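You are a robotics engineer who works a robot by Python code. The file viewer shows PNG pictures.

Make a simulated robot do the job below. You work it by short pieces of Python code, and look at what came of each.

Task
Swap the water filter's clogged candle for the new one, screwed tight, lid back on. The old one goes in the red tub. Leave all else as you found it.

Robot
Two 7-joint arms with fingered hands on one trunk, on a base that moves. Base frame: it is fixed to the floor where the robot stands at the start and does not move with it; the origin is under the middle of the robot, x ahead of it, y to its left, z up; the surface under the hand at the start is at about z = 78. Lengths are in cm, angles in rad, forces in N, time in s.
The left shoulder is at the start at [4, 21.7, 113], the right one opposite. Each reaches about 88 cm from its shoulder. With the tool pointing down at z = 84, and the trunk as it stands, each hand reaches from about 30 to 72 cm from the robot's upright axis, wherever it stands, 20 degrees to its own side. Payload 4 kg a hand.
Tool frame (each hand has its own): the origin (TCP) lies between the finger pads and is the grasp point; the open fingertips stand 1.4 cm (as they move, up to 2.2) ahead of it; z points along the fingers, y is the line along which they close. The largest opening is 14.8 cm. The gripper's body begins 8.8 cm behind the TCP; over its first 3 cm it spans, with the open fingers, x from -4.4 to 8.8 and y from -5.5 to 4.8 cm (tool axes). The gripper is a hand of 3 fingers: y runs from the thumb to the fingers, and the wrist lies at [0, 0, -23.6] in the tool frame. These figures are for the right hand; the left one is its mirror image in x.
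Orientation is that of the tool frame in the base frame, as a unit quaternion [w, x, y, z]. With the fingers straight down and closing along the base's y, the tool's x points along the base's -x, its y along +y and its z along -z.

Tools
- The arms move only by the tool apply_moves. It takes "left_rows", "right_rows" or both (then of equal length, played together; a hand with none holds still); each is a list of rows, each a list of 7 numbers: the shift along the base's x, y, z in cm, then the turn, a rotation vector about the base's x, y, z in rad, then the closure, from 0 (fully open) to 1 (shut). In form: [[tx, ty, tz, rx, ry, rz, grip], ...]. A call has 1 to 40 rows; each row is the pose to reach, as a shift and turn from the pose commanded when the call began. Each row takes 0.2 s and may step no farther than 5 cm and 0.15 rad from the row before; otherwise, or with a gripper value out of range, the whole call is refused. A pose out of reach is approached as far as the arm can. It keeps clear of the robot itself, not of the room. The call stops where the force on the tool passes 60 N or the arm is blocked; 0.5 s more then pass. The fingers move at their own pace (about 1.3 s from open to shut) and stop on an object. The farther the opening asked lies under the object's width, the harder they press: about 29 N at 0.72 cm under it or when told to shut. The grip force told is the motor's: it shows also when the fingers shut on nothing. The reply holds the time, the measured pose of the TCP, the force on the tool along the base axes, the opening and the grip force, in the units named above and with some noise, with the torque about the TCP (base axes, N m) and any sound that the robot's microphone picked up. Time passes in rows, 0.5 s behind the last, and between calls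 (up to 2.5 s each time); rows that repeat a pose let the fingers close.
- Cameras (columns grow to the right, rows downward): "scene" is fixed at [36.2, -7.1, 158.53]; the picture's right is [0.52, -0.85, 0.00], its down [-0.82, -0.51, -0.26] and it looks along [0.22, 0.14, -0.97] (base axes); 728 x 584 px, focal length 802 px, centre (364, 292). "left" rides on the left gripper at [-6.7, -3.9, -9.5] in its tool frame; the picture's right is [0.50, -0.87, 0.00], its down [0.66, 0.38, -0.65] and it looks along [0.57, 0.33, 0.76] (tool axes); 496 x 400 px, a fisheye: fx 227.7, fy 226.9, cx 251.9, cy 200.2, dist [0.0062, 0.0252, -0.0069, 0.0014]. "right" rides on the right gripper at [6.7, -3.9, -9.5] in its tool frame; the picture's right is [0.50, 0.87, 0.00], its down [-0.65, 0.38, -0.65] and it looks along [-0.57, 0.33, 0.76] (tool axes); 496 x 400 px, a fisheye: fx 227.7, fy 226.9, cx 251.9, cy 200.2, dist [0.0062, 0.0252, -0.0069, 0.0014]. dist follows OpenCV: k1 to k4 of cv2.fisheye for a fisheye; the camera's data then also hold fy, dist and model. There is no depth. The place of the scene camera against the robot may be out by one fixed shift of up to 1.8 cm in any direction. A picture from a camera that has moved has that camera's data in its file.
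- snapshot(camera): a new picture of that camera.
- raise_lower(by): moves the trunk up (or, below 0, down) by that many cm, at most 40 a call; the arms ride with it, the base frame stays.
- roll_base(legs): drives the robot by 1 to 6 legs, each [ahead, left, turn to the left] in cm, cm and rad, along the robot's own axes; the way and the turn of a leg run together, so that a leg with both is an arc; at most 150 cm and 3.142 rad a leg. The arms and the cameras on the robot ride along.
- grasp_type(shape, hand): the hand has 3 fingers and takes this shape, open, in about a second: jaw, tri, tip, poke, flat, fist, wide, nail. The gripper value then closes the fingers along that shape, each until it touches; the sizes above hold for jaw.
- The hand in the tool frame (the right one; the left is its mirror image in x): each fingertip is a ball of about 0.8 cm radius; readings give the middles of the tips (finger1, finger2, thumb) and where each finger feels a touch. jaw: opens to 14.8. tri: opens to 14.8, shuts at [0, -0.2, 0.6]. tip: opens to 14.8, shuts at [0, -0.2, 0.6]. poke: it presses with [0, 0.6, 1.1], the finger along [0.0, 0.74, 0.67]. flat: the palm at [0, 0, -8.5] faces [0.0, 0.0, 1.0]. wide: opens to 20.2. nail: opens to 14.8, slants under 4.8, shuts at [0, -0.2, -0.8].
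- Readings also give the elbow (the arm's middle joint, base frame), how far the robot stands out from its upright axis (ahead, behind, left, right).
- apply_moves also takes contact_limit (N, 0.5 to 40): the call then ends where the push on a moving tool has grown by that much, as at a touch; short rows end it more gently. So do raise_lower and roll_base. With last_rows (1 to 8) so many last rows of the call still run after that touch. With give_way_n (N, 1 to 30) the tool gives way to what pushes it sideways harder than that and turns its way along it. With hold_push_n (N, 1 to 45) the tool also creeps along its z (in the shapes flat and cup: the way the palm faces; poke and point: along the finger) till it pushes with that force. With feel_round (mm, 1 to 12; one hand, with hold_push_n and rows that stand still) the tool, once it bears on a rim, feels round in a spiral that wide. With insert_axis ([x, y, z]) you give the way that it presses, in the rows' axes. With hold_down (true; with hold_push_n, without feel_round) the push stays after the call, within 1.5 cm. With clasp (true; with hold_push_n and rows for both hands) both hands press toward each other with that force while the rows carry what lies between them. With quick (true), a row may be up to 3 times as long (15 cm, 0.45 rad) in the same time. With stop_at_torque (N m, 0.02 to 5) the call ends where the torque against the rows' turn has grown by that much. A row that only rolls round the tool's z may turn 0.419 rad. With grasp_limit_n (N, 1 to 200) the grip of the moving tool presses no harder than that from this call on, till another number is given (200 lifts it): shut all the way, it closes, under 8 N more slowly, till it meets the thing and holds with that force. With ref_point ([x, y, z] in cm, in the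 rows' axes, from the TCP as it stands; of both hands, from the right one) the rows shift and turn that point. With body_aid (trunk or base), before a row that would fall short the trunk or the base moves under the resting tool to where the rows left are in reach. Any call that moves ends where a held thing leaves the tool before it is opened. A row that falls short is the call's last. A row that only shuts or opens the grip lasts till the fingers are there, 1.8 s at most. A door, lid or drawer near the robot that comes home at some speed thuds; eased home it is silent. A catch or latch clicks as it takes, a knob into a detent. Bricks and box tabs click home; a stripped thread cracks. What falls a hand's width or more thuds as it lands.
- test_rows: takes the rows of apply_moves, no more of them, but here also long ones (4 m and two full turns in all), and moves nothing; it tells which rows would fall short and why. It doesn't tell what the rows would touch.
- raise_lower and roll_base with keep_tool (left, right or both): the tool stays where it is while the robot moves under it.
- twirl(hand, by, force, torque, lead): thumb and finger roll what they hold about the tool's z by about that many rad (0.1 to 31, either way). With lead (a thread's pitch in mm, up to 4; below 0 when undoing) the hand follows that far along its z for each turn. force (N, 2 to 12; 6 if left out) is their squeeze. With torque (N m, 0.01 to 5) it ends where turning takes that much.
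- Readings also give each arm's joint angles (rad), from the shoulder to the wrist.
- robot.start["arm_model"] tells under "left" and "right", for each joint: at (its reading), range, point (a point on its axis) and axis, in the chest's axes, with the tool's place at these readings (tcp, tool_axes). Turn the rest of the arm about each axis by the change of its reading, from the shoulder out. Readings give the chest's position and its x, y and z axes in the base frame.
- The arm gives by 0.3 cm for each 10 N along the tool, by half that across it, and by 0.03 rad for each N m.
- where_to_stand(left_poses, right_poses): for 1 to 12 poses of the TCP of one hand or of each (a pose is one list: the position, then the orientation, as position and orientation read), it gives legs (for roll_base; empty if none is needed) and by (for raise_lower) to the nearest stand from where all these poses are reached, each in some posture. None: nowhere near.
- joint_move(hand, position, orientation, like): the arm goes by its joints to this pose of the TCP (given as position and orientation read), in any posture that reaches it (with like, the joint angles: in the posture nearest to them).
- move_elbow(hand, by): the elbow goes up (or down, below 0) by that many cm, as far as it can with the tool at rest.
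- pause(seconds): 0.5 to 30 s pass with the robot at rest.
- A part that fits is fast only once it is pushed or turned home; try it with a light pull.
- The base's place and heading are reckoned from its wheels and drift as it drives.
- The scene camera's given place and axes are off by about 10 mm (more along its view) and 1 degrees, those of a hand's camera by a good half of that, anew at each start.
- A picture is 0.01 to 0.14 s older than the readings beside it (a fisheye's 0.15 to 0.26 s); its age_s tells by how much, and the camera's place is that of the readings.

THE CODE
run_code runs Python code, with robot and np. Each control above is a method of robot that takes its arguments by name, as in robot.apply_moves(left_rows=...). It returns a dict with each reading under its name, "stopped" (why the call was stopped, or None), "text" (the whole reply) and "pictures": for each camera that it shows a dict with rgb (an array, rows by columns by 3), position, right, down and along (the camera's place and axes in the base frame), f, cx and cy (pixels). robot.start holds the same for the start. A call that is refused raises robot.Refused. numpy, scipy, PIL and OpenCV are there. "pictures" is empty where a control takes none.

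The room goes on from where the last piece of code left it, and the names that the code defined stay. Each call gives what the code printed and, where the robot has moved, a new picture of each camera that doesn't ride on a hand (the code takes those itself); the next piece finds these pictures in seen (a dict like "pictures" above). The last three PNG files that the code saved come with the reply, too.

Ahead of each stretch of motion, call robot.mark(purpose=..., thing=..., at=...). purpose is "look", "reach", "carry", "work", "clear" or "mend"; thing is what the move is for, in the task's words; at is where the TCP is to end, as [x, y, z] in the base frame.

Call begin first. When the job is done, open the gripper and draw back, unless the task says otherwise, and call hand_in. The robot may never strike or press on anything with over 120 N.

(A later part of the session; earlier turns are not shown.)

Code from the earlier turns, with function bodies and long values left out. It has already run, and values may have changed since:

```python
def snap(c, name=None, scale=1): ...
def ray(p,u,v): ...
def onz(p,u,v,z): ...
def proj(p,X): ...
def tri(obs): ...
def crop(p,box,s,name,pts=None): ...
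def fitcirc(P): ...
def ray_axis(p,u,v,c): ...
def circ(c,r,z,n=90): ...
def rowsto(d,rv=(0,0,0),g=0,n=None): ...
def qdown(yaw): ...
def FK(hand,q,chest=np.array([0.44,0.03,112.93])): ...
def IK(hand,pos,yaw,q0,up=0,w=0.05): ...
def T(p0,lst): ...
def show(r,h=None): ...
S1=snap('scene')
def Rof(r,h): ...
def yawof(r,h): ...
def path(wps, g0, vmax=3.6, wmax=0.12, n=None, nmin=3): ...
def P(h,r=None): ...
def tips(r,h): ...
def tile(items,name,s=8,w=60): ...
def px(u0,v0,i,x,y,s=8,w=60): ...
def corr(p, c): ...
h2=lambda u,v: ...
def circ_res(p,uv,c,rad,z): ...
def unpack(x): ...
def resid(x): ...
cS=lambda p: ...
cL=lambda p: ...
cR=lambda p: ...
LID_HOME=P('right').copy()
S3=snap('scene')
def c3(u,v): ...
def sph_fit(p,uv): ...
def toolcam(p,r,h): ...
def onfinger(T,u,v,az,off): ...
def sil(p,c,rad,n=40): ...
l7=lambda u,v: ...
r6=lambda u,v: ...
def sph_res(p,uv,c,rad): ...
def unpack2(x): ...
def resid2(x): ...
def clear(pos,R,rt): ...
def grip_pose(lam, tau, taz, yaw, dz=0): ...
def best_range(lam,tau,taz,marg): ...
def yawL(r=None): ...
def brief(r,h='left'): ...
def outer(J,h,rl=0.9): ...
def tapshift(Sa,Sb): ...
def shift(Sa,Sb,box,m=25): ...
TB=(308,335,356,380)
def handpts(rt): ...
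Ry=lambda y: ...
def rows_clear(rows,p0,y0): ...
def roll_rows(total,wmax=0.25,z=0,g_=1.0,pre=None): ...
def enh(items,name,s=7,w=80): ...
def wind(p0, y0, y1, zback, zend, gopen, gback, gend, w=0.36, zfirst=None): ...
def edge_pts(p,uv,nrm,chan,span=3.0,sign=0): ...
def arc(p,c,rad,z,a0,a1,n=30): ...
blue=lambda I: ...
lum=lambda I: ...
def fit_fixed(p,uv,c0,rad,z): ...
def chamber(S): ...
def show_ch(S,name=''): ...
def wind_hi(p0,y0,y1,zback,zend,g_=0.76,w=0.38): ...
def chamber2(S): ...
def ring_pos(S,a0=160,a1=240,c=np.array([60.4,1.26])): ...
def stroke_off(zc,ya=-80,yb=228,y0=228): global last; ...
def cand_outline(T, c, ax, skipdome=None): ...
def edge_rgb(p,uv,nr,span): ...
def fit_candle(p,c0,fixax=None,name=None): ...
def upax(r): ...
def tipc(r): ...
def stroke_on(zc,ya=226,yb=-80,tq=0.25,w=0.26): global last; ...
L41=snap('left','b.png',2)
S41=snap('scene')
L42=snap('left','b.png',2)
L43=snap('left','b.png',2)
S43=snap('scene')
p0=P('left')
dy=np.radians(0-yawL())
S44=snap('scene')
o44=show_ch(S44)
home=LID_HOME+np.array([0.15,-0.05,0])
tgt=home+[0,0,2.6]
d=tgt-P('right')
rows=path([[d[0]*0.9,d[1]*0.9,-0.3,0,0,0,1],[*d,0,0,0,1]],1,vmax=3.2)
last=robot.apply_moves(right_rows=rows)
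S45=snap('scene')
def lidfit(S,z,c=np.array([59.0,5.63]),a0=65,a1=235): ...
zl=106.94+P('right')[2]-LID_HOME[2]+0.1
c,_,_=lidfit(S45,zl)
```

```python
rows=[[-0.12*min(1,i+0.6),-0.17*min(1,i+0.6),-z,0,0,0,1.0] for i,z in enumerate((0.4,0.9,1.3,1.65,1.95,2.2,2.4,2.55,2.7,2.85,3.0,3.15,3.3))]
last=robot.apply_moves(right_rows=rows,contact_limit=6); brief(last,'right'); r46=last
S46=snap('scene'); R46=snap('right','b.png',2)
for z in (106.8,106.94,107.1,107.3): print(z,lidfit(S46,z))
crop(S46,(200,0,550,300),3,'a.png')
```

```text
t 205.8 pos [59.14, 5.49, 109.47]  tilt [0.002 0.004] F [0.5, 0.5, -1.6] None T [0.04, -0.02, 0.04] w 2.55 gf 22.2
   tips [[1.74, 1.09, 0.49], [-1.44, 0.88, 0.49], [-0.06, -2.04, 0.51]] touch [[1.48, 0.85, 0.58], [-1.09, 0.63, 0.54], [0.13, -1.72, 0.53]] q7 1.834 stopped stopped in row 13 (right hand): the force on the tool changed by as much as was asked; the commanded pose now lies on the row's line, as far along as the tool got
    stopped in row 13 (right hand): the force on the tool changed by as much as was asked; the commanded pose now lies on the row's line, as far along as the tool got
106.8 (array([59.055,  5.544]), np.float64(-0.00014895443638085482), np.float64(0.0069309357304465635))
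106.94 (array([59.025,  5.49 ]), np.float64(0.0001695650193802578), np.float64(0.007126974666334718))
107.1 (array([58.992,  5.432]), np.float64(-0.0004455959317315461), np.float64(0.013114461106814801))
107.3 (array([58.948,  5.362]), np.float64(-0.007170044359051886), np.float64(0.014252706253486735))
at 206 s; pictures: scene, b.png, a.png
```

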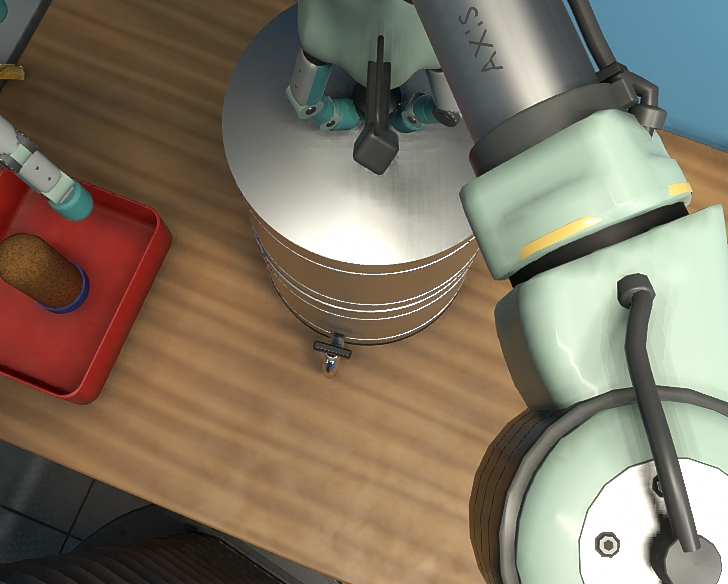

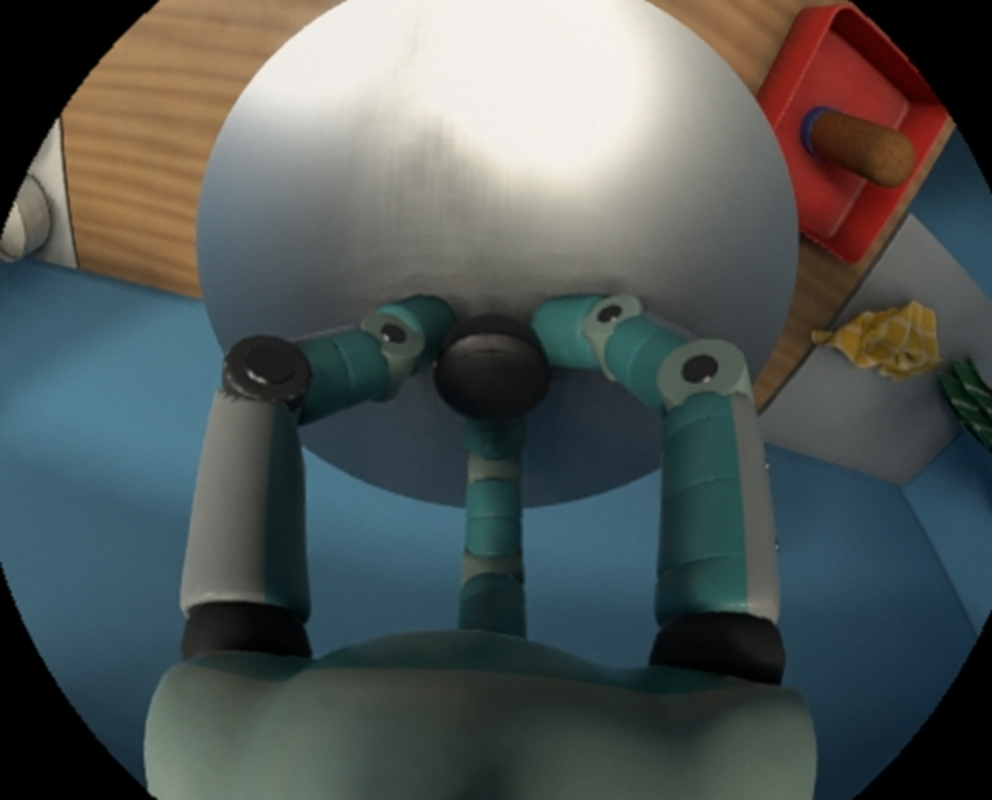

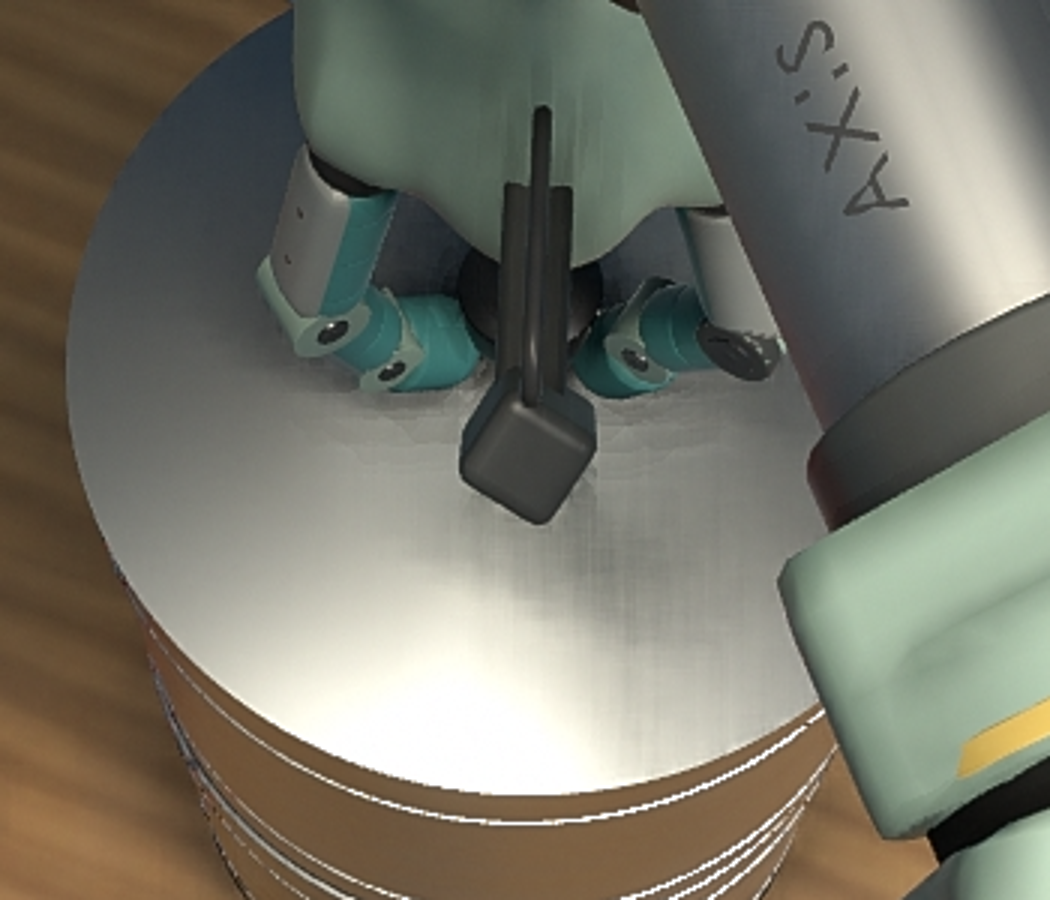

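```python
p0=P('right'); tgt=np.array([44.0,-19.0,116.0]); d=tgt-p0
robot.mark(purpose='clear',thing='filter lid',at=tgt.tolist())
rows=[[0,0,0,0,0,0,0.55]]+path([[0,0,3.0,0,0,0,0.55],[-2,-3.5,6,0,0,0,0.4],[*d,0,0,0,0]],0.55)
last=robot.apply_moves(right_rows=rows); brief(last,'right')
S47=snap('scene'); R47=snap('right','b.png',2); L47=snap('left','c.png',2)
for z in (106.8,106.94,107.1): print(z,lidfit(S47,z,a0=50,a1=335),lidfit(S1,z,np.array([58.88,5.68]),a0=50,a1=335))
print('tap',shift(S1,S47,TB),'knob',shift(S1,S47,(340,65,406,130),10),'tub',shift(S3,S47,(125,190,180,260),10))
crop(S47,(0,0,728,584),2,'a.png')
```

```text
t 211.0 pos [43.99, -19.0, 115.99]  tilt [0.002 0.002] F [-0.1, 0.8, 0.5] None T [-0.02, 0.01, 0.03] w 14.77 gf 0.2
   tips [[7.14, 4.04, 0.57], [-7.12, 4.11, 0.6], [0.01, -8.23, 0.58]] touch None q7 2.04 stopped None
106.8 (array([59.007,  5.517]), np.float64(0.013007483927455432), np.float64(0.013861005473630783)) (array([58.907,  5.728]), np.float64(0.007244242977104243), np.float64(0.013691878924588785))
106.94 (array([58.968,  5.489]), np.float64(-0.013712782985529692), np.float64(0.013762885957838478)) (array([58.87 ,  5.699]), np.float64(-0.01375947365383734), np.float64(0.013894635621867657))
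107.1 (array([58.939,  5.448]), np.float64(-0.02905718421677239), np.float64(0.034667524438233954)) (array([58.841,  5.67 ]), np.float64(-0.027480196877831986), np.float64(0.03301457985918432))
tap (np.float32(0.1), np.float32(-0.0), 0.96) knob (np.float32(3.5), np.float32(0.3), 0.98) tub (np.float32(0.0), np.float32(-0.2), 0.87)
at 211 s; pictures: scene, b.png, c.png, a.png
```

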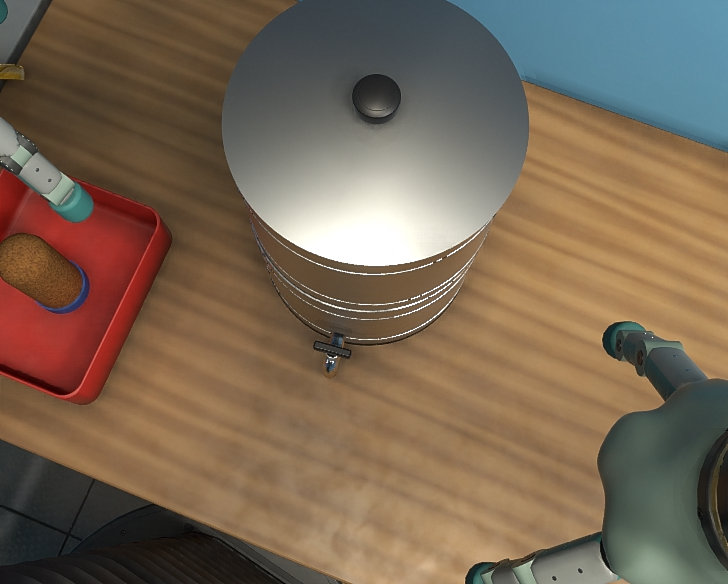

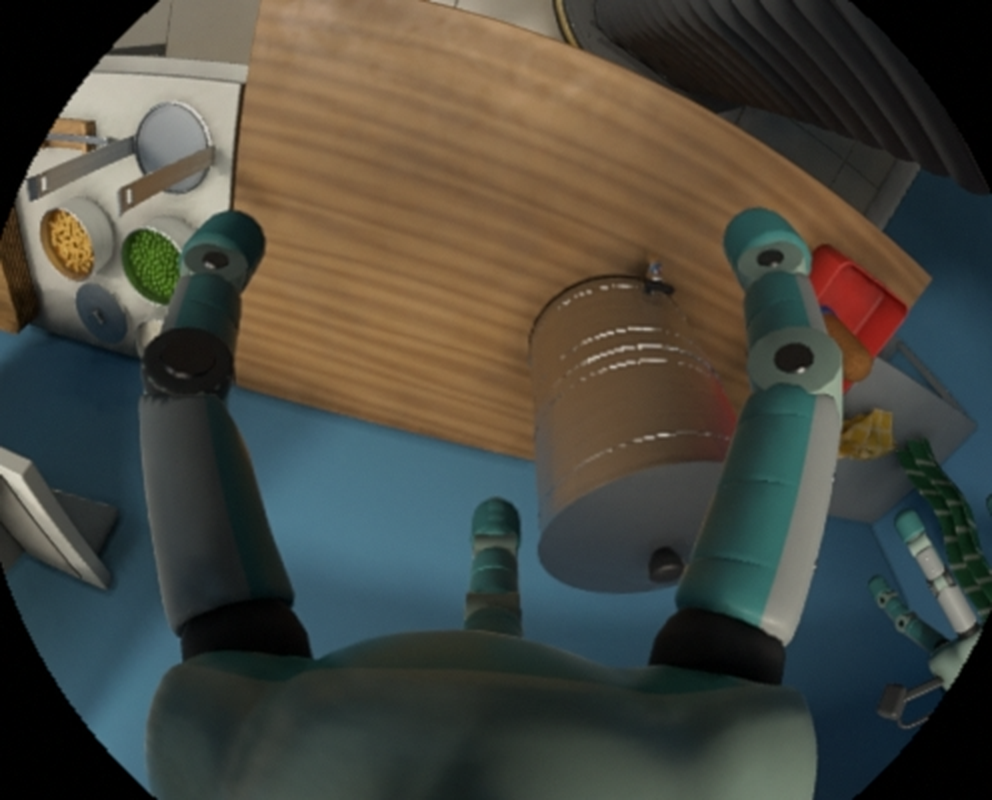

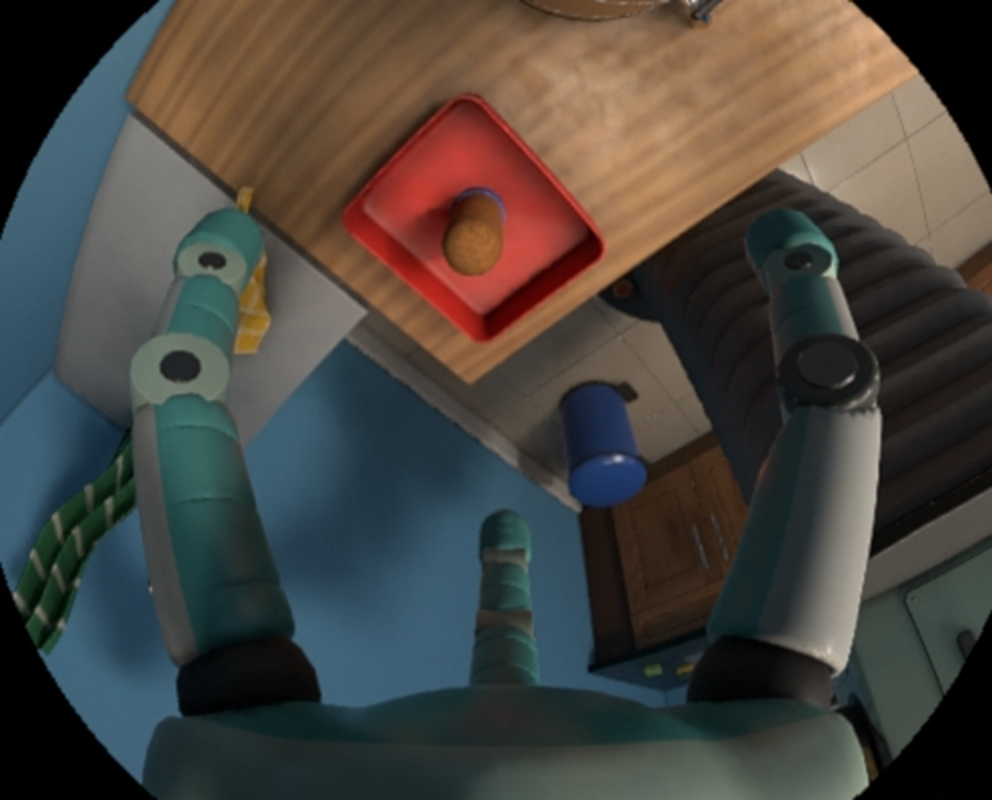

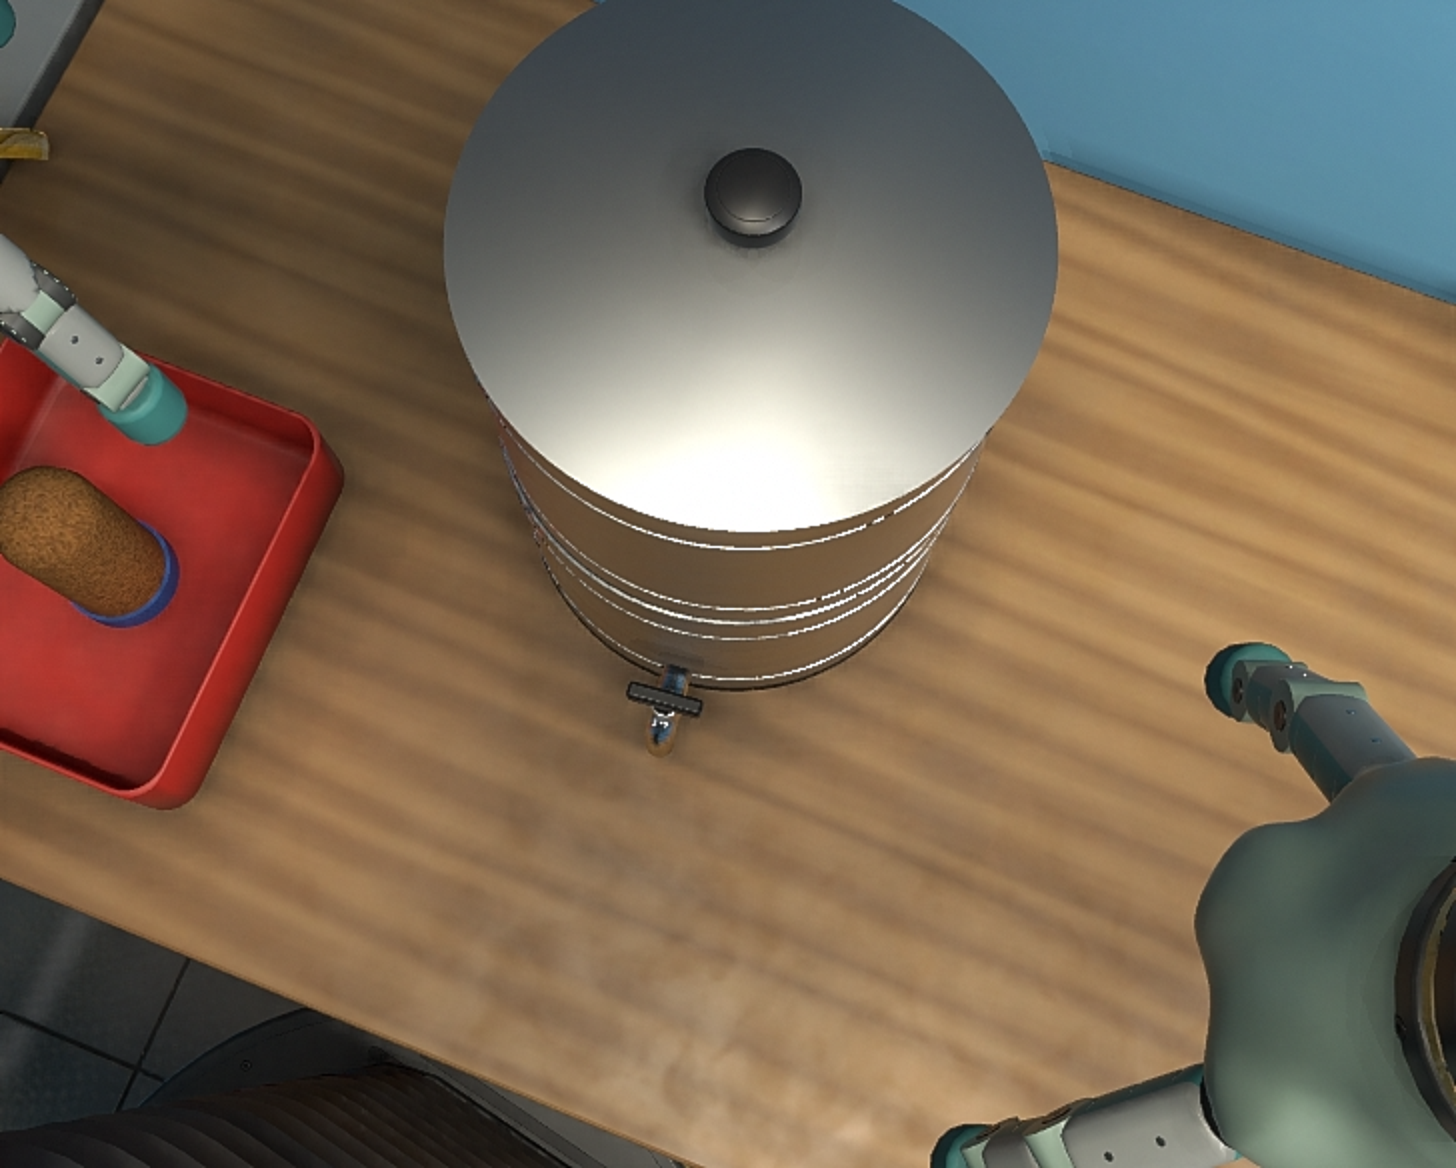

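Request:
hand_in()

```text
Handed in.
```

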